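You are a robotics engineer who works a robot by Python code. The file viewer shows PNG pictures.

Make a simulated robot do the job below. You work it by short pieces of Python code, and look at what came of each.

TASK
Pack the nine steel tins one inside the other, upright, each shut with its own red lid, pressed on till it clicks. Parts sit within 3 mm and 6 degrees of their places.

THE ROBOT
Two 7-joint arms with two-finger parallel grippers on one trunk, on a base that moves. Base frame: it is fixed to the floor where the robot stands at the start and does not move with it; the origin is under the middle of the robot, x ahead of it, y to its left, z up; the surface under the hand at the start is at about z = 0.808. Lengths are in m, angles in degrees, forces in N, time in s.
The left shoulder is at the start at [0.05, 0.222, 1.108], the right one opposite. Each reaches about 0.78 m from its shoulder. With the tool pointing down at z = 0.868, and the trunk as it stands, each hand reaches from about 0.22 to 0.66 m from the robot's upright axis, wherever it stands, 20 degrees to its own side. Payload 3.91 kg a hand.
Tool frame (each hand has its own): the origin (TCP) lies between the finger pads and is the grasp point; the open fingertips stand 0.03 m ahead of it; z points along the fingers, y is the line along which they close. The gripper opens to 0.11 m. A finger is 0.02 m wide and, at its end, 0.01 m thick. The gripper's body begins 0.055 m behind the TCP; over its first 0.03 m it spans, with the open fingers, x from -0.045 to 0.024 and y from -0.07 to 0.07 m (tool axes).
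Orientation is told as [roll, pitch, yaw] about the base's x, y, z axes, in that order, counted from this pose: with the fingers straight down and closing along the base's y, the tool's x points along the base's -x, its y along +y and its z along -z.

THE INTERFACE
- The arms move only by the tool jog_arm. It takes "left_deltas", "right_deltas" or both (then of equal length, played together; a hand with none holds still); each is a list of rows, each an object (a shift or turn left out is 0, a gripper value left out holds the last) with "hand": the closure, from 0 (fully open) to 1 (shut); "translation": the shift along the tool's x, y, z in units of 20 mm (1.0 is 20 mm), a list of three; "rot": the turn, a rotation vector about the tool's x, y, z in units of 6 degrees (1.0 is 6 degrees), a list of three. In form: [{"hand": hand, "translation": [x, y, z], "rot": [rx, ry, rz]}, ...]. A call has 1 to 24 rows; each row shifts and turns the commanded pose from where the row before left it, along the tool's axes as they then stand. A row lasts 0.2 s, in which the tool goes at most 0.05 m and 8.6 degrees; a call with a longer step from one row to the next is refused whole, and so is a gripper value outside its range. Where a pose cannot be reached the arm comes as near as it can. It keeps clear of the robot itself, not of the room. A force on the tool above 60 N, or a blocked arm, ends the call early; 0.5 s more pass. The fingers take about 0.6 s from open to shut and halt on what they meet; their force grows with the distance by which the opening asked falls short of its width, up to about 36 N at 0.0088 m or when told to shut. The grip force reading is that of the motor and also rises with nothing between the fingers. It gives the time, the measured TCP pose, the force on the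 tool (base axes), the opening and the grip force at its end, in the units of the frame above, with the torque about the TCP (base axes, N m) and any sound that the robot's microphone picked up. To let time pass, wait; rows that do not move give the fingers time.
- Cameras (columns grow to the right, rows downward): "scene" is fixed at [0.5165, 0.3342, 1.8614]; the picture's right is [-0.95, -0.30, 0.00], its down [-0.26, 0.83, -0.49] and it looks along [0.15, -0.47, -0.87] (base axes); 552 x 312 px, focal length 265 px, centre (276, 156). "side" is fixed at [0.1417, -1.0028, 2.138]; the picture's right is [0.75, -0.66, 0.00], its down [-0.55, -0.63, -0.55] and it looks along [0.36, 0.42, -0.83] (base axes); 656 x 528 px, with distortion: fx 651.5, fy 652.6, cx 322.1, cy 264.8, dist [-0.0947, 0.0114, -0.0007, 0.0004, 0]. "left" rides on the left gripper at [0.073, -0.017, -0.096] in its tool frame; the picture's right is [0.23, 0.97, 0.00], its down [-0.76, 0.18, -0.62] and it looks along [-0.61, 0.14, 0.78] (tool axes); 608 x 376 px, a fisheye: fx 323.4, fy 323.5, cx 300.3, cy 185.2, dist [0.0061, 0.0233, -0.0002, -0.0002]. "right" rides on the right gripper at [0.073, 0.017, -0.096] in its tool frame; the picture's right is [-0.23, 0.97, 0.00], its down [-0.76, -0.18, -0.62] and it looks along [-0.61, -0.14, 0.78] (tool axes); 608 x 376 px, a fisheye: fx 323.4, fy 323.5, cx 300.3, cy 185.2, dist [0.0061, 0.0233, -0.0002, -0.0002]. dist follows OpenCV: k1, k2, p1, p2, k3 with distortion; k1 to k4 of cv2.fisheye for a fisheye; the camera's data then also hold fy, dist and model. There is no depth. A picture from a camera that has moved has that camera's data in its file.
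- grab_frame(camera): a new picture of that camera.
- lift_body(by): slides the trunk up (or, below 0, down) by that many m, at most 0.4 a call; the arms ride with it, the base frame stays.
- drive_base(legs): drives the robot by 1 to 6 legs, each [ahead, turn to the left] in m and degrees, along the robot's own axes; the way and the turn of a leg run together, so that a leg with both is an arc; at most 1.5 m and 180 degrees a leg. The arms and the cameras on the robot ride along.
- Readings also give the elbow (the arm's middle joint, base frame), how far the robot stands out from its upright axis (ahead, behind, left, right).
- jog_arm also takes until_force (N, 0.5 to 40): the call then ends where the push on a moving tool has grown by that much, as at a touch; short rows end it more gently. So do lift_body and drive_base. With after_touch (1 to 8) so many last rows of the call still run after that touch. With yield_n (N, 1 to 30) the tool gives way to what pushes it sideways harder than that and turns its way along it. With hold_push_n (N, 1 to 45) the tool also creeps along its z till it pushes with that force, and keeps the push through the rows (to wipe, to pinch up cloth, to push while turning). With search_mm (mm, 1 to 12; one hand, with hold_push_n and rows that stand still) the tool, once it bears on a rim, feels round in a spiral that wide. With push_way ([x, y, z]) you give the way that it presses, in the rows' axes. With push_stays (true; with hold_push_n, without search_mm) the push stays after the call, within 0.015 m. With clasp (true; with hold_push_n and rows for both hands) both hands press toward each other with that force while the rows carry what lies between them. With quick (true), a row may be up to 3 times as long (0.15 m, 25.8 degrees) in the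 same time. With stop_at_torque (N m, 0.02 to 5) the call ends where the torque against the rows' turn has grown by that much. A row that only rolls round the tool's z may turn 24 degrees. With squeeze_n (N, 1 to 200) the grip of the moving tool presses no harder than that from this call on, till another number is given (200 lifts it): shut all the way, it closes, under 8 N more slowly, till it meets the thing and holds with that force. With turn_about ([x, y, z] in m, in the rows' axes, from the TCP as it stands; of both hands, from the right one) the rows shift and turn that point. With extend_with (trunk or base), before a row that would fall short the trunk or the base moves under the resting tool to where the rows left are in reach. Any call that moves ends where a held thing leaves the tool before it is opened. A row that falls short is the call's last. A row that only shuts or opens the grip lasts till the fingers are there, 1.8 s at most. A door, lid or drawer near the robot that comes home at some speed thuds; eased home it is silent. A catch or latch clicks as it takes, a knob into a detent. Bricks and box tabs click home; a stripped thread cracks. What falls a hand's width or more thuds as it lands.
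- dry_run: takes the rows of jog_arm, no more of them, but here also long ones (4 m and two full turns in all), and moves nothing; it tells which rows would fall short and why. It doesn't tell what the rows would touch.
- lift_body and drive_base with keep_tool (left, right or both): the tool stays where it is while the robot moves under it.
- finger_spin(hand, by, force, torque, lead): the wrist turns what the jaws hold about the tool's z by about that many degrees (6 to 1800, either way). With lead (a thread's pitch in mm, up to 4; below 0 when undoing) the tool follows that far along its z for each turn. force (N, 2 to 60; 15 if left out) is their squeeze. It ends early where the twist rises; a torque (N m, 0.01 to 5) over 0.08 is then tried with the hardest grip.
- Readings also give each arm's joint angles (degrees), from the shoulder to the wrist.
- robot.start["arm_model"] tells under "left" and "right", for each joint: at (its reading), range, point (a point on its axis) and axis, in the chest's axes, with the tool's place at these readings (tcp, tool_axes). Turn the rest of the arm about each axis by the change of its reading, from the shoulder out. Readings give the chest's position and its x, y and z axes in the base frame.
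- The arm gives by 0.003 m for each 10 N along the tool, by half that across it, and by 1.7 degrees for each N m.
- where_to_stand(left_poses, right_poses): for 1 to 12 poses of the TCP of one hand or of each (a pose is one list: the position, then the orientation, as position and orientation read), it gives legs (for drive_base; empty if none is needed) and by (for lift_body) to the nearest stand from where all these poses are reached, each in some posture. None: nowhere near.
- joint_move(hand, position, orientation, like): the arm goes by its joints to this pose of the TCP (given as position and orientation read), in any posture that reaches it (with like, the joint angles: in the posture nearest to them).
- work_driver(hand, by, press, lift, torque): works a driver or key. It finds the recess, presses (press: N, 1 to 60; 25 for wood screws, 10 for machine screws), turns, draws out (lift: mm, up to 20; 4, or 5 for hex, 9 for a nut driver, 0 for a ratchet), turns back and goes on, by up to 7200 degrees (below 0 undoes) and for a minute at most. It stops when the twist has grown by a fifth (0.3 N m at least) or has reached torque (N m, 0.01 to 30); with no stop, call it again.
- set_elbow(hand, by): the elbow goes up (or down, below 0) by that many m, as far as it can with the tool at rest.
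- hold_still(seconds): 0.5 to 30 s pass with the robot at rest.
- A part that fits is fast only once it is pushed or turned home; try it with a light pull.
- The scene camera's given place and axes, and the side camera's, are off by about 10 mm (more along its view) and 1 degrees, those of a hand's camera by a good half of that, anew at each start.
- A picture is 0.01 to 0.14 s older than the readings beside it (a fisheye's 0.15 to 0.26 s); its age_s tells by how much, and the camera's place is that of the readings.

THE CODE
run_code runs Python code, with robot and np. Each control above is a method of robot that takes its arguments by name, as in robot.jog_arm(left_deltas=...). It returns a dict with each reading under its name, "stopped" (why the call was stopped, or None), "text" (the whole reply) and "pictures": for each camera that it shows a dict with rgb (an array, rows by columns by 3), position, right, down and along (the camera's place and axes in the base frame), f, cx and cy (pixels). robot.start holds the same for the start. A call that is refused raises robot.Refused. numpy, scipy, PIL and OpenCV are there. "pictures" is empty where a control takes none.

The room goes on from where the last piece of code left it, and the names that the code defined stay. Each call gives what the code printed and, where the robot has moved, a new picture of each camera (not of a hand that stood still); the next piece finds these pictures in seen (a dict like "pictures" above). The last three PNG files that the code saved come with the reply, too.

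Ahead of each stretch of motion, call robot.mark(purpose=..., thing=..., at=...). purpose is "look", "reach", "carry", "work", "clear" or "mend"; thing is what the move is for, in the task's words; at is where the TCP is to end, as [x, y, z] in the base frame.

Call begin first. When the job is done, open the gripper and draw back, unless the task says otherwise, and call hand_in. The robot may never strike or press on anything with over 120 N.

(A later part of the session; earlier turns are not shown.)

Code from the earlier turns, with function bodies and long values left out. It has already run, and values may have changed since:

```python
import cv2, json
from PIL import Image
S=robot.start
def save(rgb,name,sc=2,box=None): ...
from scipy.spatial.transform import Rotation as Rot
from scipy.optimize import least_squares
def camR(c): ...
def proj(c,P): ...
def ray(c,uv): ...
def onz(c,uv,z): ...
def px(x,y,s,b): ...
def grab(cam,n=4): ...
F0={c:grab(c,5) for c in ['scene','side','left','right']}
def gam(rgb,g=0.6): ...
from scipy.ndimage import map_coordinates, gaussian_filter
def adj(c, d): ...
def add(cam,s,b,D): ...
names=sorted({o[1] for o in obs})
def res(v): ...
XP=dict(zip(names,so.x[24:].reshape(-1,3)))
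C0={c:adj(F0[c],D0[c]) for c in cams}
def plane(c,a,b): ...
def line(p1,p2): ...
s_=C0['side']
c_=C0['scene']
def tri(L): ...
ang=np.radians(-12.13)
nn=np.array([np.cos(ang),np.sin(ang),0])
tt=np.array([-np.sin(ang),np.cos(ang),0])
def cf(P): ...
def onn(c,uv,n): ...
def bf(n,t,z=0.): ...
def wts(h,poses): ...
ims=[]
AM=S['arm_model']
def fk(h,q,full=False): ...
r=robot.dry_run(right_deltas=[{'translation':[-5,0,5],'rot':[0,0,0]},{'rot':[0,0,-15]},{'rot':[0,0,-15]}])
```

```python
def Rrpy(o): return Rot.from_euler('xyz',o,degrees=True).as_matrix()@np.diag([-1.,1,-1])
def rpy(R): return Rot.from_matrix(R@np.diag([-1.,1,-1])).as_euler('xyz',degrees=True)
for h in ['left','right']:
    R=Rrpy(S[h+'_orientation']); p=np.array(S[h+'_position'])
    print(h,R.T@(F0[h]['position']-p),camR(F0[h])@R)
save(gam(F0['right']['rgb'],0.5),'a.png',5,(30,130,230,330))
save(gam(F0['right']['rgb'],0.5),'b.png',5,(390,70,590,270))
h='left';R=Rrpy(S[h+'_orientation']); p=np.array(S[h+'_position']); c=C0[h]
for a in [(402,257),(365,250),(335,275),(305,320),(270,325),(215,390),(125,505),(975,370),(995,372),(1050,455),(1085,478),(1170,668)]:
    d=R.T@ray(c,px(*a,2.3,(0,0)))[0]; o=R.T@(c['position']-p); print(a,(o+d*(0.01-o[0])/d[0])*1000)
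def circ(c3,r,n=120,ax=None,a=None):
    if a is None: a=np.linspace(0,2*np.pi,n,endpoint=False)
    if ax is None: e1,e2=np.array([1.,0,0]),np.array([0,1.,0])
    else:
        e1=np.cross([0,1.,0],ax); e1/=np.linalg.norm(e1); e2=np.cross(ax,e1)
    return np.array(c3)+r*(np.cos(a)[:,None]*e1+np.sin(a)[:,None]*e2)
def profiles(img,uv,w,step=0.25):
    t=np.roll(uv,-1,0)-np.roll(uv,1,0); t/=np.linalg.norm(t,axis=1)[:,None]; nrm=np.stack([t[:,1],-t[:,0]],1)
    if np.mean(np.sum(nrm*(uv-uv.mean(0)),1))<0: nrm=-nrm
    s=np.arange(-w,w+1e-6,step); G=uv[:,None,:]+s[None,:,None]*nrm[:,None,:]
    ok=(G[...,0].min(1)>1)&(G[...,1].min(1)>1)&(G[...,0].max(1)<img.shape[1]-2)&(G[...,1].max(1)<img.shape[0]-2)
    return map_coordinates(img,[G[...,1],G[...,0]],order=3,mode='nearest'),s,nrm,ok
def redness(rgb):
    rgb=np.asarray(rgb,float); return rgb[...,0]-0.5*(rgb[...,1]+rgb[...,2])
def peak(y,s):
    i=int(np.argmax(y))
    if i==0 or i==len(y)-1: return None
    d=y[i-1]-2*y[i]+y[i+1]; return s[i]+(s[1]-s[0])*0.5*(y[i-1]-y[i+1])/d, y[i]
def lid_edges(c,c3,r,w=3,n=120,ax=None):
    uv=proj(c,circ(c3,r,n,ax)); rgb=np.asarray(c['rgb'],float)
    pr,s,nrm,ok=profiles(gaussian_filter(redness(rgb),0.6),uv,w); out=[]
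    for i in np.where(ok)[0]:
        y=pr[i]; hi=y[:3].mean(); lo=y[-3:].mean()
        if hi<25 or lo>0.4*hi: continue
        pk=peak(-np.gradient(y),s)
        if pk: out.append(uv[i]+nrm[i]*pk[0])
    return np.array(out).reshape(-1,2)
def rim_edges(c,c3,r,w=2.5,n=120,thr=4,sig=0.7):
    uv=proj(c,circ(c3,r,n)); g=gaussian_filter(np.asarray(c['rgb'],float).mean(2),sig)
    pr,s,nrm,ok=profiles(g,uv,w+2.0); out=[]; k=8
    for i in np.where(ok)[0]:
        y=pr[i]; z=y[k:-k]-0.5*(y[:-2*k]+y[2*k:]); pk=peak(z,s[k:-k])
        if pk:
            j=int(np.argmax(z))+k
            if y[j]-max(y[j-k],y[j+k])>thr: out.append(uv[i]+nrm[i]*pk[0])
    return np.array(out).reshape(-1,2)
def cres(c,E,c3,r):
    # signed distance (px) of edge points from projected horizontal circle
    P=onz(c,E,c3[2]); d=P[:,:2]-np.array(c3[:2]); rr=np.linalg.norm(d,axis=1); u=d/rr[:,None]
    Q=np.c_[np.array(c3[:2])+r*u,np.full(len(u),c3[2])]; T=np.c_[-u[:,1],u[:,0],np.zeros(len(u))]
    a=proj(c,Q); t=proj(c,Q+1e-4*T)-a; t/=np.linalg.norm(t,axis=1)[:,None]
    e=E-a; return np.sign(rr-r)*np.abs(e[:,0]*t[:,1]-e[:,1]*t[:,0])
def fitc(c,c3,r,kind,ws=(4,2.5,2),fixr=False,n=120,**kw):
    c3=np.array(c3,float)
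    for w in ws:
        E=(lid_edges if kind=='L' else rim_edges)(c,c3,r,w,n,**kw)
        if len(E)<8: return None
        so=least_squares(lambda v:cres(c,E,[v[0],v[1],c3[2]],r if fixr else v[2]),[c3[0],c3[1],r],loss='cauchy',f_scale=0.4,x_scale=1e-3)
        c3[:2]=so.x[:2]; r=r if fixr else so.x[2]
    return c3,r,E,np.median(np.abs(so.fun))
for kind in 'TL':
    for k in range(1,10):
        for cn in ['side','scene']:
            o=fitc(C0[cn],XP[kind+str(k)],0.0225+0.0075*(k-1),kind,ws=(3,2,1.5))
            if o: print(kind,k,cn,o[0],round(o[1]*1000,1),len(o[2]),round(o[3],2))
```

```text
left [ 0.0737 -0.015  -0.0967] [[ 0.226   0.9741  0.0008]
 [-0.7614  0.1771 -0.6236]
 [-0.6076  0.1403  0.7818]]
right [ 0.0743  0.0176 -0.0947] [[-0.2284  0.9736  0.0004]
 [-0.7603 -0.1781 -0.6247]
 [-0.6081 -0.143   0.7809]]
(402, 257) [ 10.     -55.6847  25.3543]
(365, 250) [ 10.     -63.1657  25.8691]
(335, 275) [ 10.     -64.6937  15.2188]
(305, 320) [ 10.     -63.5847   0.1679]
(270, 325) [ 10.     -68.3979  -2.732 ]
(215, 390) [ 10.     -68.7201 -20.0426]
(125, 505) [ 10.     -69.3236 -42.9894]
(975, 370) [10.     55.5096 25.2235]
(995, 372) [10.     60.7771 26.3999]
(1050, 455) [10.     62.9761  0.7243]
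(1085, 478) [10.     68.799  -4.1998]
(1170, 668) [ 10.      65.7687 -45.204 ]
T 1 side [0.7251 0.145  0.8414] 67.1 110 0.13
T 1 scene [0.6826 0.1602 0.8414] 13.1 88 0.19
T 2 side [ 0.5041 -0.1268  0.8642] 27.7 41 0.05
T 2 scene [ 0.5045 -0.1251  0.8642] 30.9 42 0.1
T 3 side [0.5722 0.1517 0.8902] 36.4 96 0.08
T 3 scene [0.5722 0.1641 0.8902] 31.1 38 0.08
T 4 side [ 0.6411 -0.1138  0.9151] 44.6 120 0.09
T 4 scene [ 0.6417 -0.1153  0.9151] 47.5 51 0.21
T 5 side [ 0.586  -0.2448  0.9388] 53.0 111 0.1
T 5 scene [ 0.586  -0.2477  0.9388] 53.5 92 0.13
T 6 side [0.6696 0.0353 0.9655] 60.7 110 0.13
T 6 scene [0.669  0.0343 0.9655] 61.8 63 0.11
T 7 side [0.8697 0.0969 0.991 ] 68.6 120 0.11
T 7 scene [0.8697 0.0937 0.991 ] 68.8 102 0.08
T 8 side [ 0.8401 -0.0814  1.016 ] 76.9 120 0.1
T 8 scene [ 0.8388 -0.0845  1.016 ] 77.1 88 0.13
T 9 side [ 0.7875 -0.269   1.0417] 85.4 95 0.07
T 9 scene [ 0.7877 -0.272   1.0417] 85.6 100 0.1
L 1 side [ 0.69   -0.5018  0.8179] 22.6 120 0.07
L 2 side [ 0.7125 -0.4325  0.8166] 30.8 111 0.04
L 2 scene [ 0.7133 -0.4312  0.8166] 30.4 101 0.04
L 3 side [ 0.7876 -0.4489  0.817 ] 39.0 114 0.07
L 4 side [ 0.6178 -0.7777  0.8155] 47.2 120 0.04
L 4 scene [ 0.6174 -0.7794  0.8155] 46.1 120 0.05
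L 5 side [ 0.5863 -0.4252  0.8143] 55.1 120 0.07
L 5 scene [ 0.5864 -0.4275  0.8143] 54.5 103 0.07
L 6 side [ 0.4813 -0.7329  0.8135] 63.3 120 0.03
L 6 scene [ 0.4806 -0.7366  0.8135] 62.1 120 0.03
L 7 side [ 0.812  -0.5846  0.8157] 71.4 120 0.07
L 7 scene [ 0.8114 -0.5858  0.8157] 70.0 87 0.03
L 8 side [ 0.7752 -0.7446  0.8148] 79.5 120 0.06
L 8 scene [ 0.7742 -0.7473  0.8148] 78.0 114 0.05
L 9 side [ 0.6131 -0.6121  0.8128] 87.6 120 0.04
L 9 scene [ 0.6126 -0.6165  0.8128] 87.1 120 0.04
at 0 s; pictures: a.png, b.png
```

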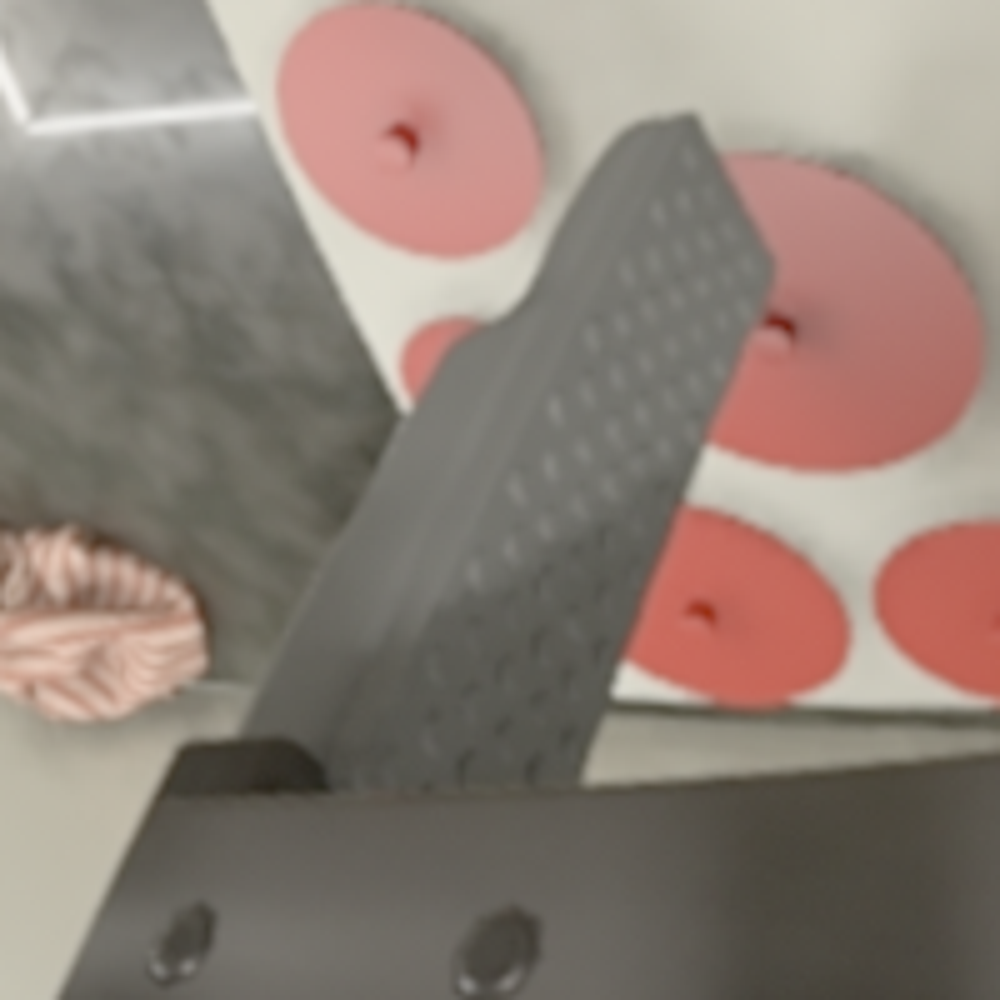

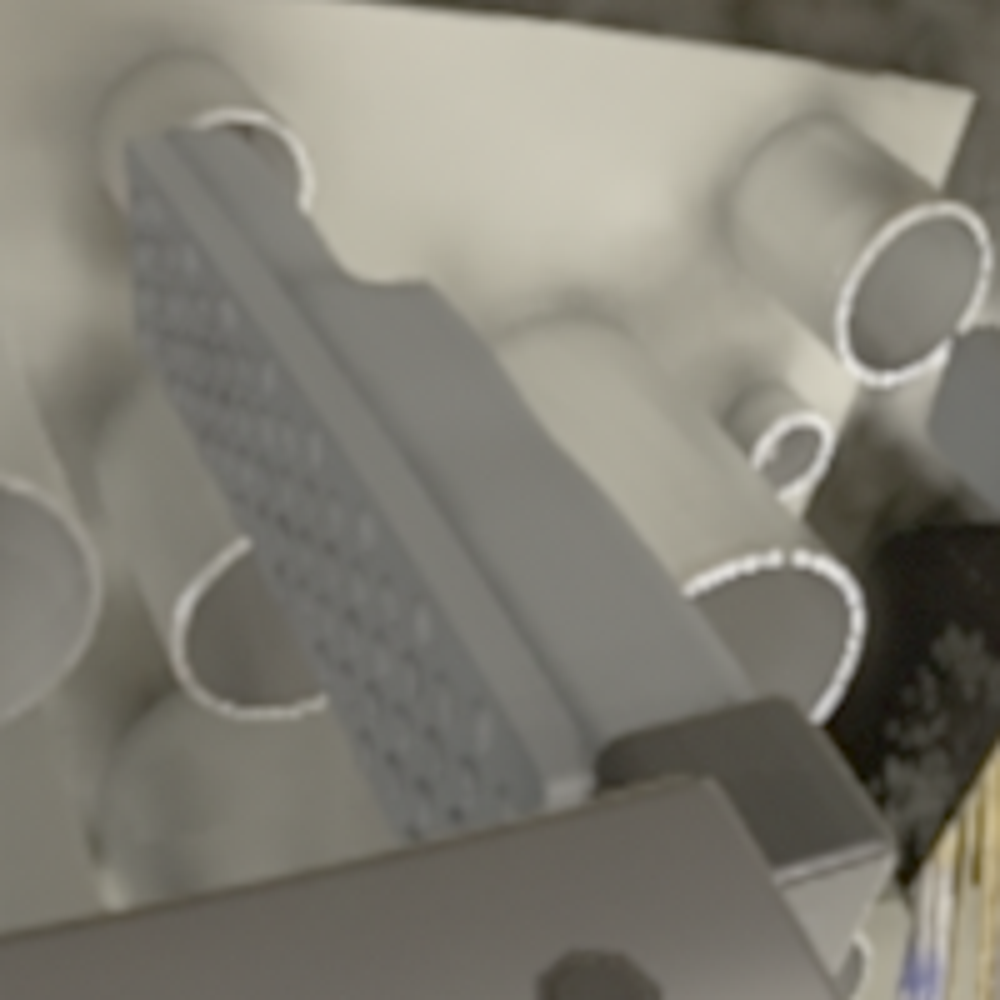

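```python
ZM=0.809
H={k:0.032+0.025*(k-1) for k in range(1,10)}; RL={k:0.0222+0.008*(k-1) for k in range(1,10)}; RT={k:0.0208+0.008*(k-1) for k in range(1,10)}
TP={k:XP['T%d'%k][:2].copy() for k in range(1,10)}; LP={k:XP['L%d'%k][:2].copy() for k in range(1,10)}
LIM=np.array(AM['right']['range'])
def Rt(th,psi):
    th,psi=np.radians([th,psi]); z=np.array([np.sin(th)*np.cos(psi),np.sin(th)*np.sin(psi),-np.cos(th)])
    x=np.array([np.cos(th)*np.cos(psi),np.cos(th)*np.sin(psi),np.sin(th)]); return np.c_[x,np.cross(z,x),z]
def Rz(a): return Rot.from_euler('z',a,degrees=True).as_matrix()
_m=AM['right']; _P=np.array(_m['point']); _A=np.array(_m['axis']); _A/=np.linalg.norm(_A,axis=1)[:,None]; _at=np.array(_m['at']); _K=[np.array([[0,-a[2],a[1]],[a[2],0,-a[0]],[-a[1],a[0],0]]) for a in _A]; _K2=[k@k for k in _K]
_tc=np.array(_m['tcp']); _ta=np.array(_m['tool_axes']).T; I3=np.eye(3)
def fkr(q):
    R=I3; t=np.zeros(3); pts=np.zeros((7,3)); axs=np.zeros((7,3)); d=np.radians(q-_at)
    for i in range(7):
        pts[i]=R@_P[i]+t; axs[i]=R@_A[i]; Q=I3+np.sin(d[i])*_K[i]+(1-np.cos(d[i]))*_K2[i]
        R=R@Q; t=pts[i]-R@_P[i]
    return R@_tc+t,R@_ta,pts,axs
def ik(p,R,q0,it=60,mid=0.0):
    q=np.array(q0,float)
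    for _ in range(it):
        pp,RR,pts,axs=fkr(q); e=np.r_[p-pp,0.2*Rot.from_matrix(R@RR.T).as_rotvec()]
        J=np.r_[np.cross(axs,pp-pts).T,0.2*axs.T]; w=np.ones(7)
        g=-((q-LIM.mean(1))/(0.5*(LIM[:,1]-LIM[:,0])))**7*mid*(_<it-8)
        for _2 in range(3):
            Jw=J*w; Ji=Jw.T@np.linalg.inv(Jw@Jw.T+2e-5*np.eye(6)); dq=w*(Ji@e)+w*(g-Ji@(Jw@g))
            bad=((q<=LIM[:,0]+1e-6)&(dq<0))|((q>=LIM[:,1]-1e-6)&(dq>0))
            if not bad.any(): break
            w[bad]=0
        dq*=min(1,0.3/max(np.abs(dq).max(),1e-9)); q=np.clip(q+np.degrees(dq),LIM[:,0],LIM[:,1])
        if np.linalg.norm(e)<1e-4 and (mid==0 or _>=it-8): break
    return q,np.linalg.norm(e)
def koff(th):
    # tool-frame point of the knob axis at the lid's top surface
    t=np.radians(th); up=np.array([np.sin(t),0,-np.cos(t)]); fw=np.array([np.cos(t),0,np.sin(t)])
    u=np.interp(th,[0,20,30,45,60],[0.010,0.005,0.003,0.0,-0.003])
    return np.array([-0.01,0,0.03])+u*fw-0.002*up
def tcp_for(P,th,psi): R=Rt(th,psi); return np.array(P)-R@koff(th),R
def keys(k):
    o=[('L',np.r_[LP[k],0.817]),('press',np.r_[TP[k],ZM+H[k]+0.002])]
    if k<9: o+=[('lift',np.r_[TP[k],ZM+H[k]+H[k+1]+0.017]),('above',np.r_[TP[k+1],ZM+H[k]+H[k+1]+0.017]),('in',np.r_[TP[k+1],ZM+H[k]+0.005])]
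    return o
def reach(stand,k,th):
    n,t,hd,zc=stand; c=bf(n,t,zc); sh=c+Rz(hd)@[0.05,-0.2222,0]; out=[]
    for nm,P in keys(k):
        psi=np.degrees(np.arctan2(*(P-sh)[[1,0]])); p,R=tcp_for(P,th,psi); w=p-0.19*R[:,2]; out.append(np.linalg.norm(w-sh))
    return np.array(out)
for stand in [(0.12,-0.11,48,1.108),(0.12,-0.15,55,1.108),(0.12,-0.19,65,1.108),(0.12,-0.05,35,1.108)]:
    print(stand)
    for k in range(1,10):
        print(k,[(th,round(reach(stand,k,th).max(),3),round(reach(stand,k,th).min(),3)) for th in (0,15,25,35,45,50)].__repr__().replace('np.float64',''))
```

```text
(0.12, -0.11, 48, 1.108)
1 [(0, (0.562), (0.246)), (15, (0.51), (0.192)), (25, (0.477), (0.156)), (35, (0.448), (0.124)), (45, (0.424), (0.099)), (50, (0.416), (0.093))]
2 [(0, (0.494), (0.245)), (15, (0.44), (0.192)), (25, (0.405), (0.16)), (35, (0.371), (0.132)), (45, (0.347), (0.098)), (50, (0.338), (0.083))]
3 [(0, (0.54), (0.373)), (15, (0.487), (0.319)), (25, (0.456), (0.285)), (35, (0.428), (0.254)), (45, (0.407), (0.229)), (50, (0.4), (0.219))]
4 [(0, (0.628), (0.295)), (15, (0.576), (0.241)), (25, (0.543), (0.206)), (35, (0.515), (0.173)), (45, (0.493), (0.146)), (50, (0.484), (0.137))]
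5 [(0, (0.522), (0.298)), (15, (0.472), (0.245)), (25, (0.437), (0.209)), (35, (0.4), (0.174)), (45, (0.364), (0.144)), (50, (0.346), (0.132))]
6 [(0, (0.725), (0.476)), (15, (0.674), (0.423)), (25, (0.638), (0.387)), (35, (0.602), (0.353)), (45, (0.566), (0.322)), (50, (0.549), (0.308))]
7 [(0, (0.746), (0.58)), (15, (0.696), (0.527)), (25, (0.66), (0.491)), (35, (0.624), (0.456)), (45, (0.588), (0.424)), (50, (0.57), (0.41))]
8 [(0, (0.698), (0.512)), (15, (0.646), (0.459)), (25, (0.613), (0.423)), (35, (0.584), (0.387)), (45, (0.561), (0.354)), (50, (0.552), (0.339))]
9 [(0, (0.518), (0.493)), (15, (0.466), (0.441)), (25, (0.429), (0.409)), (35, (0.393), (0.382)), (45, (0.362), (0.359)), (50, (0.355), (0.344))]
(0.12, -0.15, 55, 1.108)
1 [(0, (0.57), (0.25)), (15, (0.517), (0.196)), (25, (0.484), (0.16)), (35, (0.455), (0.128)), (45, (0.432), (0.103)), (50, (0.423), (0.096))]
2 [(0, (0.503), (0.249)), (15, (0.45), (0.196)), (25, (0.414), (0.164)), (35, (0.38), (0.136)), (45, (0.356), (0.102)), (50, (0.347), (0.087))]
3 [(0, (0.531), (0.374)), (15, (0.479), (0.321)), (25, (0.447), (0.286)), (35, (0.42), (0.255)), (45, (0.399), (0.231)), (50, (0.391), (0.221))]
4 [(0, (0.615), (0.292)), (15, (0.562), (0.238)), (25, (0.53), (0.202)), (35, (0.501), (0.169)), (45, (0.479), (0.143)), (50, (0.471), (0.133))]
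5 [(0, (0.527), (0.295)), (15, (0.477), (0.242)), (25, (0.442), (0.206)), (35, (0.405), (0.171)), (45, (0.369), (0.141)), (50, (0.351), (0.129))]
6 [(0, (0.729), (0.482)), (15, (0.678), (0.428)), (25, (0.642), (0.393)), (35, (0.605), (0.358)), (45, (0.57), (0.327)), (50, (0.553), (0.314))]
7 [(0, (0.75), (0.581)), (15, (0.7), (0.527)), (25, (0.664), (0.491)), (35, (0.627), (0.456)), (45, (0.591), (0.425)), (50, (0.574), (0.411))]
8 [(0, (0.686), (0.508)), (15, (0.638), (0.455)), (25, (0.603), (0.419)), (35, (0.571), (0.383)), (45, (0.548), (0.35)), (50, (0.539), (0.335))]
9 [(0, (0.514), (0.48)), (15, (0.462), (0.428)), (25, (0.425), (0.396)), (35, (0.389), (0.369)), (45, (0.355), (0.35)), (50, (0.344), (0.339))]
(0.12, -0.19, 65, 1.108)
1 [(0, (0.569), (0.247)), (15, (0.516), (0.194)), (25, (0.483), (0.158)), (35, (0.454), (0.126)), (45, (0.43), (0.101)), (50, (0.422), (0.094))]
2 [(0, (0.502), (0.246)), (15, (0.449), (0.194)), (25, (0.413), (0.161)), (35, (0.379), (0.133)), (45, (0.355), (0.1)), (50, (0.346), (0.085))]
3 [(0, (0.528), (0.372)), (15, (0.475), (0.318)), (25, (0.443), (0.284)), (35, (0.416), (0.253)), (45, (0.395), (0.228)), (50, (0.388), (0.218))]
4 [(0, (0.612), (0.288)), (15, (0.559), (0.234)), (25, (0.527), (0.199)), (35, (0.499), (0.166)), (45, (0.476), (0.139)), (50, (0.468), (0.13))]
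5 [(0, (0.526), (0.292)), (15, (0.476), (0.238)), (25, (0.44), (0.202)), (35, (0.403), (0.168)), (45, (0.367), (0.138)), (50, (0.35), (0.126))]
6 [(0, (0.727), (0.48)), (15, (0.676), (0.426)), (25, (0.64), (0.391)), (35, (0.603), (0.356)), (45, (0.568), (0.325)), (50, (0.551), (0.312))]
7 [(0, (0.748), (0.578)), (15, (0.698), (0.524)), (25, (0.662), (0.488)), (35, (0.625), (0.454)), (45, (0.589), (0.422)), (50, (0.572), (0.408))]
8 [(0, (0.682), (0.504)), (15, (0.635), (0.452)), (25, (0.601), (0.415)), (35, (0.568), (0.38)), (45, (0.545), (0.346)), (50, (0.536), (0.331))]
9 [(0, (0.511), (0.477)), (15, (0.458), (0.425)), (25, (0.422), (0.393)), (35, (0.386), (0.366)), (45, (0.352), (0.347)), (50, (0.341), (0.336))]
(0.12, -0.05, 35, 1.108)
1 [(0, (0.563), (0.254)), (15, (0.51), (0.2)), (25, (0.477), (0.165)), (35, (0.448), (0.132)), (45, (0.425), (0.107)), (50, (0.416), (0.1))]
2 [(0, (0.491), (0.253)), (15, (0.437), (0.2)), (25, (0.405), (0.168)), (35, (0.378), (0.139)), (45, (0.358), (0.106)), (50, (0.351), (0.091))]
3 [(0, (0.562), (0.384)), (15, (0.51), (0.33)), (25, (0.478), (0.296)), (35, (0.45), (0.265)), (45, (0.429), (0.24)), (50, (0.421), (0.23))]
4 [(0, (0.652), (0.313)), (15, (0.599), (0.259)), (25, (0.567), (0.224)), (35, (0.538), (0.191)), (45, (0.515), (0.164)), (50, (0.507), (0.154))]
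5 [(0, (0.526), (0.316)), (15, (0.476), (0.263)), (25, (0.441), (0.227)), (35, (0.404), (0.192)), (45, (0.368), (0.162)), (50, (0.351), (0.15))]
6 [(0, (0.732), (0.481)), (15, (0.681), (0.427)), (25, (0.644), (0.392)), (35, (0.608), (0.357)), (45, (0.573), (0.326)), (50, (0.556), (0.313))]
7 [(0, (0.752), (0.592)), (15, (0.702), (0.539)), (25, (0.666), (0.503)), (35, (0.63), (0.468)), (45, (0.594), (0.437)), (50, (0.576), (0.423))]
8 [(0, (0.722), (0.53)), (15, (0.67), (0.477)), (25, (0.637), (0.441)), (35, (0.608), (0.405)), (45, (0.584), (0.372)), (50, (0.575), (0.357))]
9 [(0, (0.536), (0.517)), (15, (0.483), (0.464)), (25, (0.447), (0.433)), (35, (0.411), (0.405)), (45, (0.385), (0.377)), (50, (0.378), (0.362))]
at 0 s; pictures: none, as the robot has not moved
```

```python
from scipy.spatial.transform import Slerp
def armpts(q,c,hd):
    p,R,pts,axs=fkr(np.array(q,float)); Rb=Rz(hd); W=lambda x:x@Rb.T+c
    s=np.linspace(0,1,7)[:,None]; L=[]
    L+=[(x,0.055,'upper') for x in W(pts[1]+s*(pts[3]-pts[1]))]
    L+=[(x,0.05,'fore') for x in W(pts[3]+s*(pts[5]-pts[3]))]
    L+=[(W(p+R@[0,0,z]),0.045,'wrist') for z in (-0.16,-0.125)]
    L+=[(W(p+R@[x,y,z]),0.005,'body') for x in (-0.045,0.024) for y in (-0.07,0,0.07) for z in (-0.055,-0.11)]
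    L+=[(W(p+R@[0.078,0.017,-0.10]),0.03,'cam')]
    return L
def envd(P,tins):
    n,t,z=cf(P); out=[]
    def box(n0,n1,t0,t1,z0,z1): return np.linalg.norm([max(n0-n,0,n-n1),max(t0-t,0,t-t1),max(z0-z,0,z-z1)])
    out+=[(box(.415,2,-2,2,0,.81),'counter'),(box(.70,2,-2,2,1.545,3),'cabM'),(box(.70,2,.30,2,1.415,3),'cabL'),(box(.70,2,-2,-.38,1.415,3),'cabR'),(box(1.015,2,-2,2,0,3),'wall'),(box(.70,1.0,.40,.65,0,1.08),'brush')]
    for k in tins:
        out.append((np.hypot(max(np.linalg.norm(P[:2]-TP[k])-RL[k],0),max(z-ZM-H[k],0)),'T%d'%k))
    return min(out)
def clear(q,c,hd,tins):
    return min((envd(P,tins)[0]-r,nm,envd(P,tins)[1]) for P,r,nm in armpts(q,c,hd))
def sim(q,c,hd,p0,R0,p1,R1,tins,n=12,mid=0.02):
    sl=Slerp([0,1],Rot.from_matrix([R0,R1])); Rb=Rz(hd); em=0; cl=(9,)
    for s in np.linspace(0,1,n+1)[1:]:
        q,e=ik(Rb.T@(p0+s*(p1-p0)-c),Rb.T@sl(s).as_matrix(),q,it=25,mid=mid); em=max(em,e); cl=min(cl,clear(q,c,hd,tins))
    return q,em,cl
def simall(n,t,hd,TH,ZC,psiT):
    q=np.array([60,100,60,70,-60,70,0.]); last=None
    for k in range(1,10):
        c=bf(n,t,ZC[k]); sh=c+Rz(hd)@[0.05,-0.2222,0]; tins=list(range(k,10))
        for nm,P in keys(k):
            psi=np.degrees(np.arctan2(*(P-sh)[[1,0]]))
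            if nm!='L': psi=psiT.get(k+(nm in('above','in')),psi)
            p,R=tcp_for(P,TH[k],psi)
            if last is None: q,e=ik(Rz(hd).T@(p-c),Rz(hd).T@R,q,mid=0.05)
            else: q,e,_=sim(q,c,hd,*last,p,R,[],n=8)
            last=(p,R); cl=clear(q,c,hd,tins); el=cf(Rz(hd)@fkr(q)[2][3]+c)
            print(k,nm,round(psi),np.round(q).astype(int),'err %.4f'%e,'elbow',np.round(el,2),'clear %.3f'%cl[0],cl[1:])
TH={1:15,2:15,3:25,4:30,5:30,6:42,7:45,8:45,9:35}
ZC={k:1.108 if k<6 else 1.17 for k in range(1,10)}
simall(0.12,-0.11,48,TH,ZC,{})
```

```text
1 L -33 [ -43   44   71   95 -132   96   38] err 0.0000 elbow [ 0.46 -0.4   0.96] clear 0.077 ('body', 'counter')
1 press 46 [  63   28  -48   67 -130   91   27] err 0.0000 elbow [ 0.57 -0.03  1.  ] clear -0.005 ('body', 'T6')
1 lift 46 [  77   32  -61   68 -117   93   31] err 0.0000 elbow [ 0.59 -0.03  1.06] clear 0.019 ('body', 'T6')
1 above 29 [ 38  86 -29 144 -95  95  74] err 0.0199 elbow [ 0.61 -0.3   1.1 ] clear 0.062 ('body', 'T5')
1 in 29 [  -3   51    4  144 -126  115   58] err 0.0212 elbow [ 0.55 -0.28  0.92] clear 0.016 ('body', 'T5')
2 L -24 [ -43   50   62   98 -128   94   42] err 0.0111 elbow [ 0.49 -0.39  0.97] clear 0.017 ('body', 'T9')
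2 press 29 [ -40   93   33  144 -105   81   76] err 0.0205 elbow [ 0.61 -0.3   1.12] clear 0.023 ('body', 'T5')
2 lift 29 [-27  94  48 144 -83  96  75] err 0.0212 elbow [ 0.61 -0.3   1.13] clear 0.108 ('body', 'T5')
2 above 55 [-60 147  60  91 -75  68  44] err 0.0000 elbow [ 0.58 -0.05  1.23] clear 0.071 ('body', 'T6')
2 in 55 [-66 147  52  95 -83  54  50] err 0.0083 elbow [ 0.59 -0.04  1.2 ] clear 0.010 ('body', 'T6')
3 L -23 [ -36   56   56   86 -134   81   38] err 0.0000 elbow [ 0.52 -0.38  0.98] clear 0.004 ('body', 'T9')
3 press 55 [-60 147  47 102 -93  48  62] err 0.0000 elbow [ 0.58 -0.05  1.23] clear 0.016 ('body', 'T6')
3 lift 55 [-50 144  57  98 -78  62  49] err 0.0000 elbow [ 0.58 -0.08  1.26] clear 0.110 ('body', 'T6')
3 above 21 [-13  96  35 125 -95  93  64] err 0.0000 elbow [ 0.61 -0.3   1.15] clear 0.092 ('body', 'T9')
3 in 21 [ -21   88   21  130 -115   81   68] err 0.0000 elbow [ 0.6  -0.31  1.1 ] clear 0.014 ('body', 'T5')
4 L -59 [ -51   42   95   59 -143   72   24] err 0.0000 elbow [ 0.44 -0.43  0.98] clear 0.060 ('body', 'counter')
4 press 21 [ -24   85   28  133 -118   85   69] err 0.0000 elbow [ 0.6  -0.32  1.09] clear 0.030 ('body', 'T5')
4 lift 21 [ -9  99  38 124 -93  96  64] err 0.0000 elbow [ 0.6  -0.3   1.17] clear 0.133 ('body', 'T9')
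4 above 0 [-66  72 113 140 -91 115  71] err 0.0136 elbow [ 0.55 -0.38  1.09] clear 0.164 ('body', 'T9')
4 in 0 [ -31   54   56  144 -122  115   60] err 0.0229 elbow [ 0.52 -0.37  0.96] clear 0.040 ('body', 'T5')
5 L -32 [ -46   18   66  136 -150   95   48] err 0.0226 elbow [ 0.34 -0.4   0.91] clear 0.024 ('body', 'T5')
5 press 0 [ -36   59   63  144 -115  115   64] err 0.0217 elbow [ 0.53 -0.37  0.99] clear 0.063 ('body', 'T5')
5 lift 0 [-66  74 120 135 -88 115  67] err 0.0379 elbow [ 0.56 -0.38  1.09] clear 0.183 ('body', 'T9')
5 above 37 [-44 124  68  97 -86  85  49] err 0.0297 elbow [ 0.61 -0.18  1.23] clear 0.165 ('cam', 'cabL')
5 in 37 [ -47  123   43  111 -100   59   64] err 0.0000 elbow [ 0.62 -0.18  1.21] clear 0.035 ('body', 'T6')
6 L -69 [ -52    7   84   95 -157   62   48] err 0.0090 elbow [ 0.27 -0.4   0.99] clear 0.044 ('body', 'counter')
6 press 37 [  29   45  -17  119 -150   93   40] err 0.0260 elbow [ 0.58 -0.18  0.99] clear 0.044 ('body', 'T6')
6 lift 37 [  78   54  -39  110 -122  107   47] err 0.0000 elbow [ 0.63 -0.13  1.15] clear 0.097 ('upper', 'T9')
6 above 31 [  97   37  -60   46 -126   78   21] err 0.0000 elbow [ 0.6  -0.05  1.21] clear 0.075 ('cam', 'cabL')
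6 in 31 [  78   45  -72   59 -125   58   35] err 0.0000 elbow [ 0.62 -0.09  1.13] clear -0.005 ('body', 'T8')
7 L -33 [  46  101 -108   68 -140   18  113] err 0.0000 elbow [ 0.58 -0.35  1.19] clear 0.039 ('body', 'counter')
7 press 31 [  76   46  -67   63 -129   59   36] err 0.0000 elbow [ 0.62 -0.09  1.13] clear 0.009 ('body', 'T8')
7 lift 31 [ 106   36  -71   42 -119   76   20] err 0.0000 elbow [ 0.59 -0.05  1.25] clear 0.041 ('cam', 'cabL')
7 above 16 [ 111   67  -77   81 -118   89   38] err 0.0000 elbow [ 0.63 -0.2   1.22] clear 0.115 ('fore', 'cabM')
7 in 16 [  88   79  -90   96 -128   61   59] err 0.0000 elbow [ 0.63 -0.25  1.17] clear 0.005 ('body', 'T9')
8 L -46 [  23   82 -144   28   59   16  -29] err 0.0000 elbow [ 0.59 -0.32  1.12] clear 0.039 ('body', 'counter')
8 press 16 [-31 143 -11  96  75 -18 -91] err 0.0000 elbow [ 0.56 -0.15  1.36] clear 0.013 ('body', 'T9')
8 lift 16 [ -16  134   19   73  106  -62 -143] err 0.0000 elbow [ 0.56 -0.21  1.37] clear 0.065 ('fore', 'cabM')
8 above -3 [  26  120   -2   93   86  -83 -132] err 0.0000 elbow [ 0.54 -0.35  1.31] clear 0.067 ('fore', 'cabM')
8 in -3 [  43  114  -54  116   57  -57 -103] err 0.0000 elbow [ 0.55 -0.37  1.26] clear 0.012 ('body', 'T9')
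9 L -49 [  55  126 -122  101   33  -28  -56] err 0.0000 elbow [ 0.49 -0.42  1.25] clear 0.054 ('body', 'counter')
9 press -3 [  18  125  -36  107   85  -48 -115] err 0.0000 elbow [ 0.54 -0.33  1.33] clear 0.049 ('body', 'T9')
at 0 s; pictures: none, as the robot has not moved
```

```python
def overlay(c,polys,box,sc,name,g=0.6):
    im=gam(c['rgb'],g)[box[1]:box[3],box[0]:box[2]]
    im=np.clip(cv2.resize(im,None,fx=sc,fy=sc,interpolation=cv2.INTER_CUBIC),0,255).astype(np.uint8).copy()
    for P,col,*kind in polys:
        P=np.atleast_2d(P); uv=proj(c,P) if P.shape[1]==3 else P
        uv=(uv+0.5-np.array(box[:2]))*sc-0.5
        if kind or len(uv)==1:
            for u in uv: cv2.circle(im,tuple(int(x) for x in np.round(u*16)),16,col,-1,cv2.LINE_AA,4)
        else: cv2.polylines(im,[np.round(uv*16).astype(np.int32)],True,col,1,cv2.LINE_AA,4)
    if name: Image.fromarray(im).save(name)
    return im
def boxp(p,R,x,y,z,col):
    o=[]
    for zz in z: o.append((np.array([p+R@[a,b,zz] for a,b in [(x[0],y[0]),(x[1],y[0]),(x[1],y[1]),(x[0],y[1])]]),col))
    for a in x:
        for b in y: o.append((np.array([p+R@[a,b,zz] for zz in z]),col))
    return o
pl=[]
for h in ['left','right']:
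    R=Rrpy(S[h+'_orientation']); p=np.array(S[h+'_position'])
    pl+=boxp(p,R,(-.045,.024),(-.07,.07),(-.055,-.085),(0,255,0))+boxp(p,R,(-.01,.01),(-.065,-.055),(-.055,.03),(255,0,0))
    pl+=[(circ(p+R@[0,0,-0.135],0.04),(0,255,255)),(F0[h]['position'],(255,255,0))]
overlay(C0['side'],pl,(35,80,200,300),6,'a.png')
overlay(C0['scene'],pl,(330,25,460,210),7,'b.png')
h='left';R=Rrpy(S[h+'_orientation']); p=np.array(S[h+'_position']); c=C0[h]
for a in [(130,560),(35,742),(1210,690),(1280,840)]:
    d=R.T@ray(c,px(*a,2.3,(0,0)))[0]; o=R.T@(c['position']-p); print(a,(o+d*(0.024-o[0])/d[0])*1000)
```

```text
(130, 560) [ 24.     -53.7371 -59.6336]
(35, 742) [ 24.     -52.9823 -77.2331]
(1210, 690) [ 24.      52.2575 -58.7604]
(1280, 840) [ 24.      52.7512 -77.3092]
at 0 s; pictures: a.png, b.png
```

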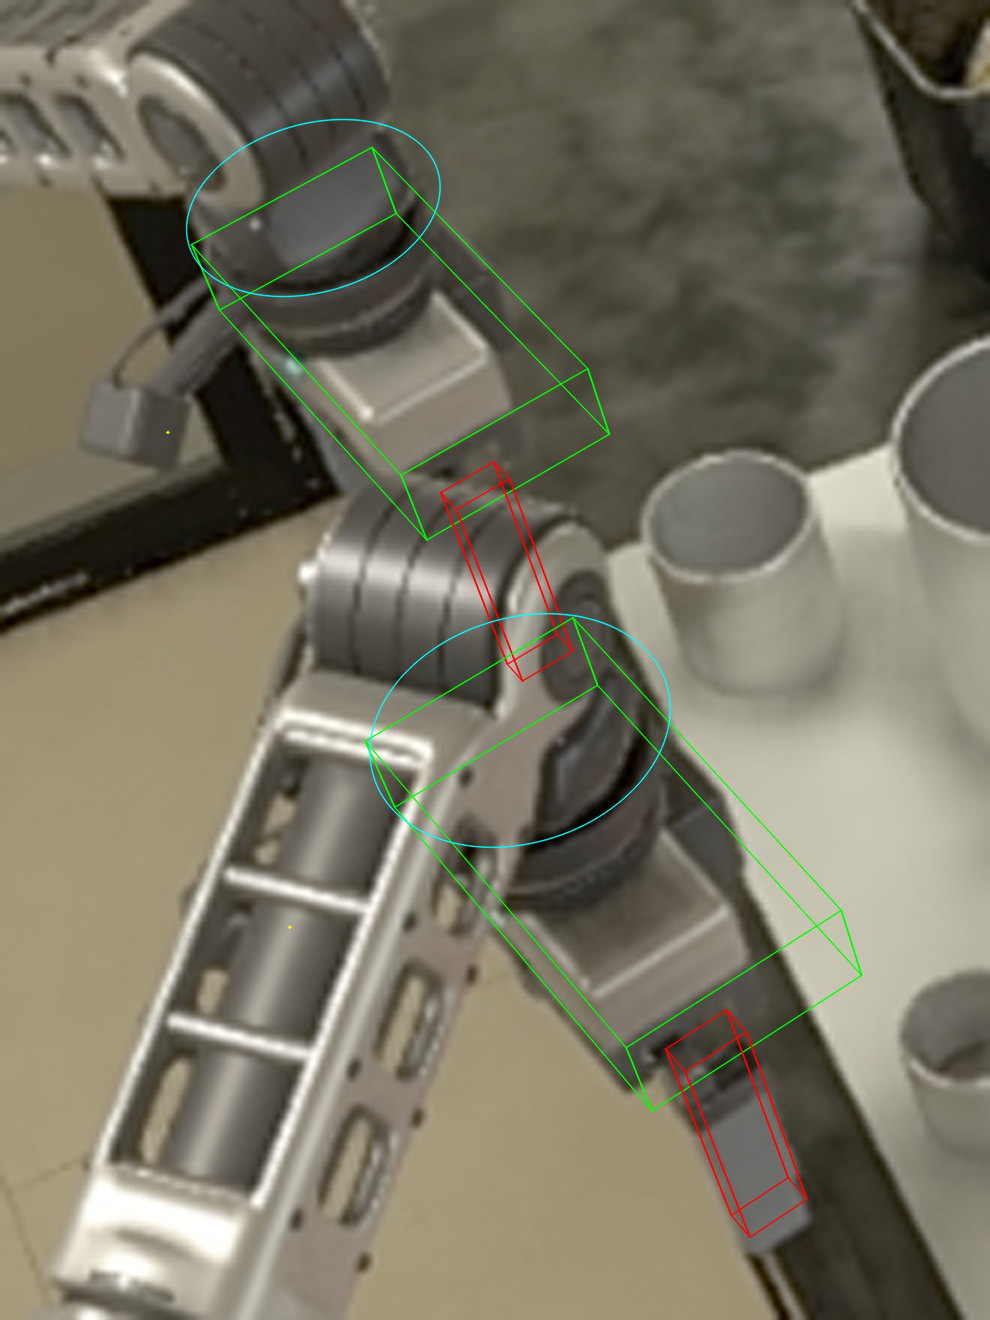

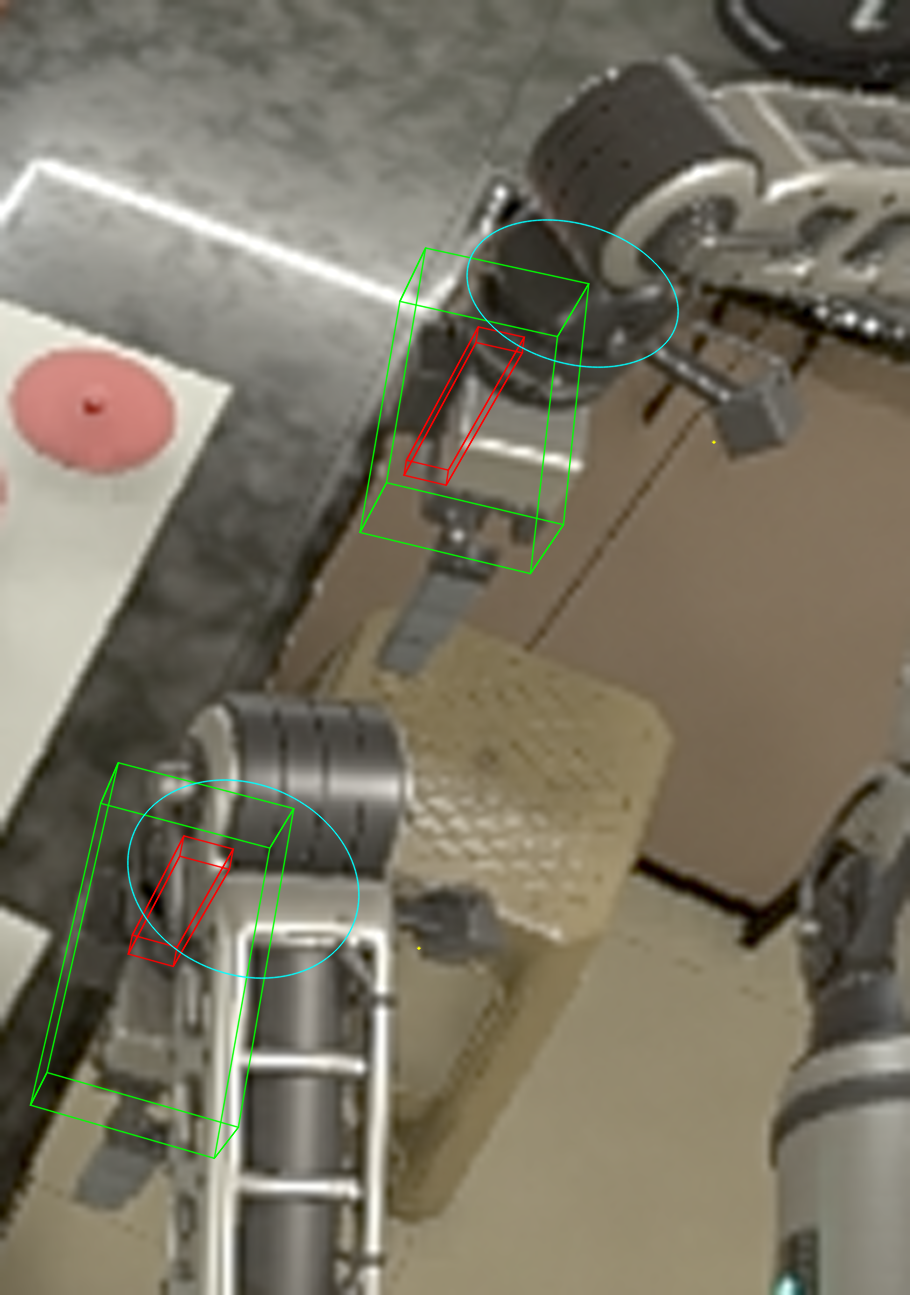

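```python
def grid(xs,ys,zs): return np.array([[x,y,z] for x in xs for y in ys for z in zs])
GP=np.vstack([grid([-.026,0,.026],np.linspace(-.058,.058,9),[-.055,-.08,-.105]),grid([-.047],np.linspace(-.04,.04,5),[-.055,-.08,-.11]),
  np.vstack([circ([0,0,z],0.04,12) for z in (-.12,-.15,-.19,-.22)]),grid([.06,.10],[0,.035],[-.09,-.125]),grid([-.012,.012],[-.03,.03],[-.05,-.03,-.01])])
def envv(P,tins):
    Q=cf(P); n,t,z=Q.T; o={}
    def box(n0,n1,t0,t1,z0,z1): return np.sqrt(np.maximum(np.maximum(n0-n,n-n1),0)**2+np.maximum(np.maximum(t0-t,t-t1),0)**2+np.maximum(np.maximum(z0-z,z-z1),0)**2)
    o['counter']=box(.415,2,-2,2,0,.81);o['cabM']=box(.70,2,-2,2,1.545,3);o['cabL']=box(.70,2,.30,2,1.415,3);o['cabR']=box(.70,2,-2,-.38,1.415,3);o['wall']=box(1.015,2,-2,2,0,3);o['brush']=box(.68,1.0,.40,.65,0,1.08)
    for k in tins:
        d=np.linalg.norm(P[:,:2]-TP[k],axis=1)-RL[k]; dz=z-ZM-H[k]
        o['T%d'%k]=np.where((d<0)&(dz<0),np.maximum(d,dz),np.hypot(np.maximum(d,0),np.maximum(dz,0)))
    return o
def gclear(p,R,tins,own=None):
    P=p+GP@R.T; o=envv(P,tins)
    if own in tins: o['T%d'%own]=o['T%d'%own][:-12]
    return min((v.min(),k) for k,v in o.items())
def scan(n,t,hd,zc,k,th):
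    c=bf(n,t,zc); sh=c+Rz(hd)@[0.05,-0.2222,0]; K=dict(keys(k)); print('k',k,'th',th)
    for nm,other,own in [('L',None,None),('press','lift',k),('in','above',k+1)]:
        if nm not in K: continue
        s=''
        for psi in range(-90,91,15):
            p,R=tcp_for(K[nm],th,psi); d=[np.linalg.norm(p-0.19*R[:,2]-sh)]; cl=gclear(p,R,[j for j in range(k,10) if not(nm=='in' and j==k)],own)
            if other in K: p,R=tcp_for(K[other],th,psi); d.append(np.linalg.norm(p-0.19*R[:,2]-sh))
            if max(d)<0.58 and min(d)>0.21: s+=' %d:%d/%.2f'%(psi,cl[0]*1000,d[-1])
        print('   ',nm,s)
for k,th in [(1,15),(1,25),(2,15),(2,25),(3,20),(3,30),(4,30),(4,35),(5,25)]: scan(0.12,-0.08,22,1.108,k,th)
for k,th in [(6,35),(6,42),(7,40),(7,45),(8,40),(8,45),(9,30)]: scan(0.12,-0.08,48,1.17,k,th)
```

```text
k 1 th 15
    L  -90:47/0.49 -75:47/0.48 -60:47/0.47 -45:47/0.46 -30:47/0.46 -15:47/0.46 0:47/0.46 15:47/0.47 30:47/0.48 45:47/0.50 60:47/0.51 75:47/0.52 90:47/0.54
    press 
    in  -90:36/0.35 -75:39/0.34 -60:43/0.33 -45:52/0.31 -30:53/0.30 -15:54/0.29 0:42/0.28 15:34/0.27 30:32/0.27 45:30/0.27 60:20/0.28 75:16/0.29 90:10/0.30
k 1 th 25
    L  -90:38/0.48 -75:44/0.46 -60:44/0.45 -45:44/0.43 -30:44/0.43 -15:44/0.43 0:44/0.44 15:44/0.45 30:44/0.47 45:44/0.49 60:44/0.51 75:44/0.53 90:44/0.56
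    press  15:-5/0.56 30:-20/0.55 45:-25/0.55 60:-31/0.55 75:-24/0.56
    in  -90:36/0.37 -75:43/0.36 -60:52/0.33 -45:57/0.31 -30:57/0.29 -15:57/0.27 0:53/0.25 15:41/0.24 30:33/0.23 45:29/0.24 60:17/0.25 75:4/0.27 90:0/0.29
k 2 th 15
    L  -90:3/0.50 -75:7/0.48 -60:12/0.47 -45:22/0.46 -30:32/0.46 -15:33/0.46 0:37/0.46 15:46/0.46 30:42/0.47 45:29/0.49 60:23/0.50 75:20/0.51 90:14/0.53
    press  -90:49/0.36 -75:55/0.35 -60:58/0.34 -45:65/0.32 -30:71/0.31 -15:58/0.30 0:47/0.29 15:39/0.28 30:38/0.28 45:31/0.28 60:21/0.29 75:19/0.29 90:15/0.31
    in  -45:56/0.58 -30:53/0.56 -15:53/0.55 0:47/0.54 15:37/0.53 30:33/0.52 45:32/0.51 60:24/0.51 75:17/0.52 90:13/0.53
k 2 th 25
    L  -90:-18/0.49 -75:-3/0.47 -60:4/0.45 -45:21/0.44 -30:32/0.43 -15:36/0.42 0:44/0.43 15:44/0.44 30:44/0.46 45:44/0.48 60:44/0.50 75:44/0.52 90:36/0.54
    press  -90:49/0.38 -75:58/0.36 -60:64/0.34 -45:69/0.32 -30:76/0.30 -15:70/0.28 0:57/0.26 15:46/0.25 30:39/0.24 45:31/0.25 60:18/0.26 75:11/0.27 90:7/0.29
    in  -30:54/0.56 -15:54/0.54 0:54/0.52 15:45/0.50 30:36/0.49 45:33/0.48 60:23/0.48 75:8/0.49 90:4/0.50
k 3 th 20
    L  -90:-15/0.57 -75:-11/0.55 -60:-2/0.54 -45:5/0.52 -30:13/0.52 -15:28/0.51 0:35/0.52 15:37/0.53 30:45/0.54 45:45/0.55 60:45/0.57
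    press  -30:77/0.57 -15:69/0.55 0:56/0.54 15:46/0.52 30:40/0.51 45:35/0.51 60:23/0.51 75:16/0.51 90:13/0.52
    in  -90:17/0.50 -75:9/0.48 -60:12/0.46 -45:15/0.44 -30:23/0.43 -15:34/0.41 0:37/0.40 15:32/0.40 30:26/0.40 45:26/0.40 60:31/0.41 75:31/0.42 90:26/0.44
k 3 th 30
    L  -90:-45/0.57 -75:-39/0.54 -60:-22/0.52 -45:-5/0.50 -30:10/0.49 -15:28/0.48 0:35/0.49 15:42/0.50 30:42/0.52 45:42/0.54 60:42/0.57
    press  -30:71/0.57 -15:71/0.54 0:68/0.52 15:54/0.49 30:44/0.48 45:35/0.47 60:23/0.47 75:11/0.48 90:6/0.49
    in  -90:8/0.51 -75:1/0.49 -60:6/0.46 -45:9/0.43 -30:23/0.41 -15:35/0.39 0:30/0.37 15:23/0.36 30:13/0.36 45:12/0.37 60:16/0.38 75:16/0.41 90:12/0.43
k 4 th 30
    L  -90:42/0.55 -75:42/0.54 -60:42/0.53 -45:42/0.53 -30:42/0.53 -15:42/0.55 0:42/0.57
    press  -90:12/0.52 -75:9/0.50 -60:11/0.47 -45:21/0.45 -30:30/0.42 -15:46/0.40 0:49/0.39 15:39/0.38 30:34/0.38 45:34/0.39 60:35/0.40 75:35/0.42 90:26/0.45
    in  -90:43/0.42 -75:43/0.39 -60:43/0.37 -45:43/0.34 -30:43/0.32 -15:43/0.31 0:43/0.30 15:43/0.30 30:43/0.31 45:43/0.32 60:43/0.34 75:43/0.37 90:43/0.39
k 4 th 35
    L  -90:40/0.54 -75:40/0.52 -60:40/0.51 -45:40/0.51 -30:40/0.52 -15:40/0.54 0:40/0.57
    press  -90:6/0.53 -75:2/0.50 -60:5/0.47 -45:16/0.44 -30:27/0.41 -15:46/0.39 0:44/0.37 15:33/0.36 30:27/0.36 45:27/0.37 60:28/0.39 75:28/0.41 90:21/0.44
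    in  -90:40/0.42 -75:40/0.39 -60:40/0.36 -45:40/0.33 -30:40/0.31 -15:40/0.29 0:40/0.28 15:40/0.28 30:40/0.29 45:40/0.31 60:40/0.33 75:40/0.36 90:40/0.39
k 5 th 25
    L  -90:29/0.37 -75:23/0.35 -60:23/0.33 -45:32/0.31 -30:44/0.31 -15:44/0.31 0:44/0.31 15:44/0.32 30:44/0.34 45:44/0.36 60:44/0.39 75:44/0.41 90:44/0.43
    press  -90:59/0.44 -75:67/0.42 -60:68/0.40 -45:68/0.38 -30:68/0.36 -15:68/0.35 0:68/0.34 15:68/0.34 30:68/0.35 45:68/0.36 60:67/0.38 75:59/0.40 90:56/0.42
    in  -30:44/0.56 -15:44/0.54 0:44/0.52 15:44/0.51 30:44/0.51 45:44/0.51 60:44/0.51 75:44/0.53 90:44/0.54
k 6 th 35
    L  -90:40/0.47 -75:40/0.46 -60:40/0.46 -45:40/0.47 -30:40/0.49 -15:40/0.52 0:40/0.55 15:40/0.58
    press  -90:55/0.55 -75:55/0.53 -60:55/0.51 -45:55/0.48 -30:55/0.45 -15:55/0.42 0:55/0.40 15:55/0.38 30:55/0.38 45:55/0.38 60:55/0.39 75:55/0.41 90:47/0.43
    in  0:32/0.58 15:32/0.56 30:25/0.56 45:16/0.57
k 6 th 42
    L  -90:37/0.46 -75:37/0.45 -60:37/0.45 -45:37/0.46 -30:37/0.49 -15:37/0.52 0:37/0.55
    press  -90:48/0.56 -75:48/0.54 -60:48/0.51 -45:48/0.47 -30:48/0.44 -15:48/0.41 0:48/0.38 15:48/0.36 30:48/0.35 45:48/0.35 60:48/0.37 75:48/0.39 90:43/0.42
    in  0:25/0.56 15:25/0.54 30:18/0.54 45:12/0.54 60:10/0.56
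k 7 th 40
    L  -75:38/0.56 -60:38/0.54 -45:38/0.53 -30:38/0.53 -15:38/0.54 0:38/0.56
    press  0:47/0.58 15:44/0.56 30:33/0.56 45:24/0.57
    in  -60:24/0.58 -45:24/0.55 -30:24/0.52 -15:24/0.49 0:24/0.48 15:24/0.48 30:22/0.48 45:15/0.50 60:17/0.52 75:19/0.55
k 7 th 45
    L  -75:35/0.56 -60:35/0.53 -45:35/0.52 -30:35/0.52 -15:35/0.53 0:35/0.55
    press  0:41/0.56 15:40/0.55 30:29/0.54 45:17/0.55 60:15/0.57
    in  -60:17/0.57 -45:17/0.54 -30:17/0.51 -15:17/0.48 0:17/0.46 15:17/0.46 30:17/0.47 45:8/0.48 60:8/0.51 75:9/0.54 90:8/0.58
k 8 th 40
    L 
    press  -45:45/0.57 -30:45/0.54 -15:45/0.52 0:45/0.51 15:43/0.50 30:31/0.51 45:25/0.52 60:27/0.55 75:31/0.57
    in  -90:23/0.56 -75:23/0.53 -60:23/0.50 -45:23/0.48 -30:23/0.46 -15:23/0.45 0:23/0.45 15:23/0.46 30:23/0.48 45:23/0.50 60:23/0.53 75:23/0.56
k 8 th 45
    L 
    press  -45:38/0.56 -30:38/0.53 -15:38/0.50 0:38/0.49 15:38/0.48 30:26/0.49 45:19/0.51 60:21/0.53 75:25/0.56
    in  -90:15/0.56 -75:15/0.53 -60:15/0.49 -45:15/0.46 -30:15/0.44 -15:15/0.43 0:15/0.43 15:15/0.44 30:15/0.46 45:15/0.49 60:15/0.52 75:15/0.55
k 9 th 30
    L  -90:42/0.46 -75:42/0.44 -60:42/0.43 -45:42/0.43 -30:42/0.44 -15:42/0.46 0:42/0.48 15:42/0.50 30:42/0.53 45:42/0.55 60:42/0.58
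    press  -90:59/0.49 -75:59/0.47 -60:59/0.44 -45:59/0.42 -30:59/0.40 -15:59/0.39 0:59/0.39 15:59/0.40 30:59/0.42 45:59/0.44 60:59/0.46 75:59/0.49 90:59/0.52
at 0 s; pictures: none, as the robot has not moved
```

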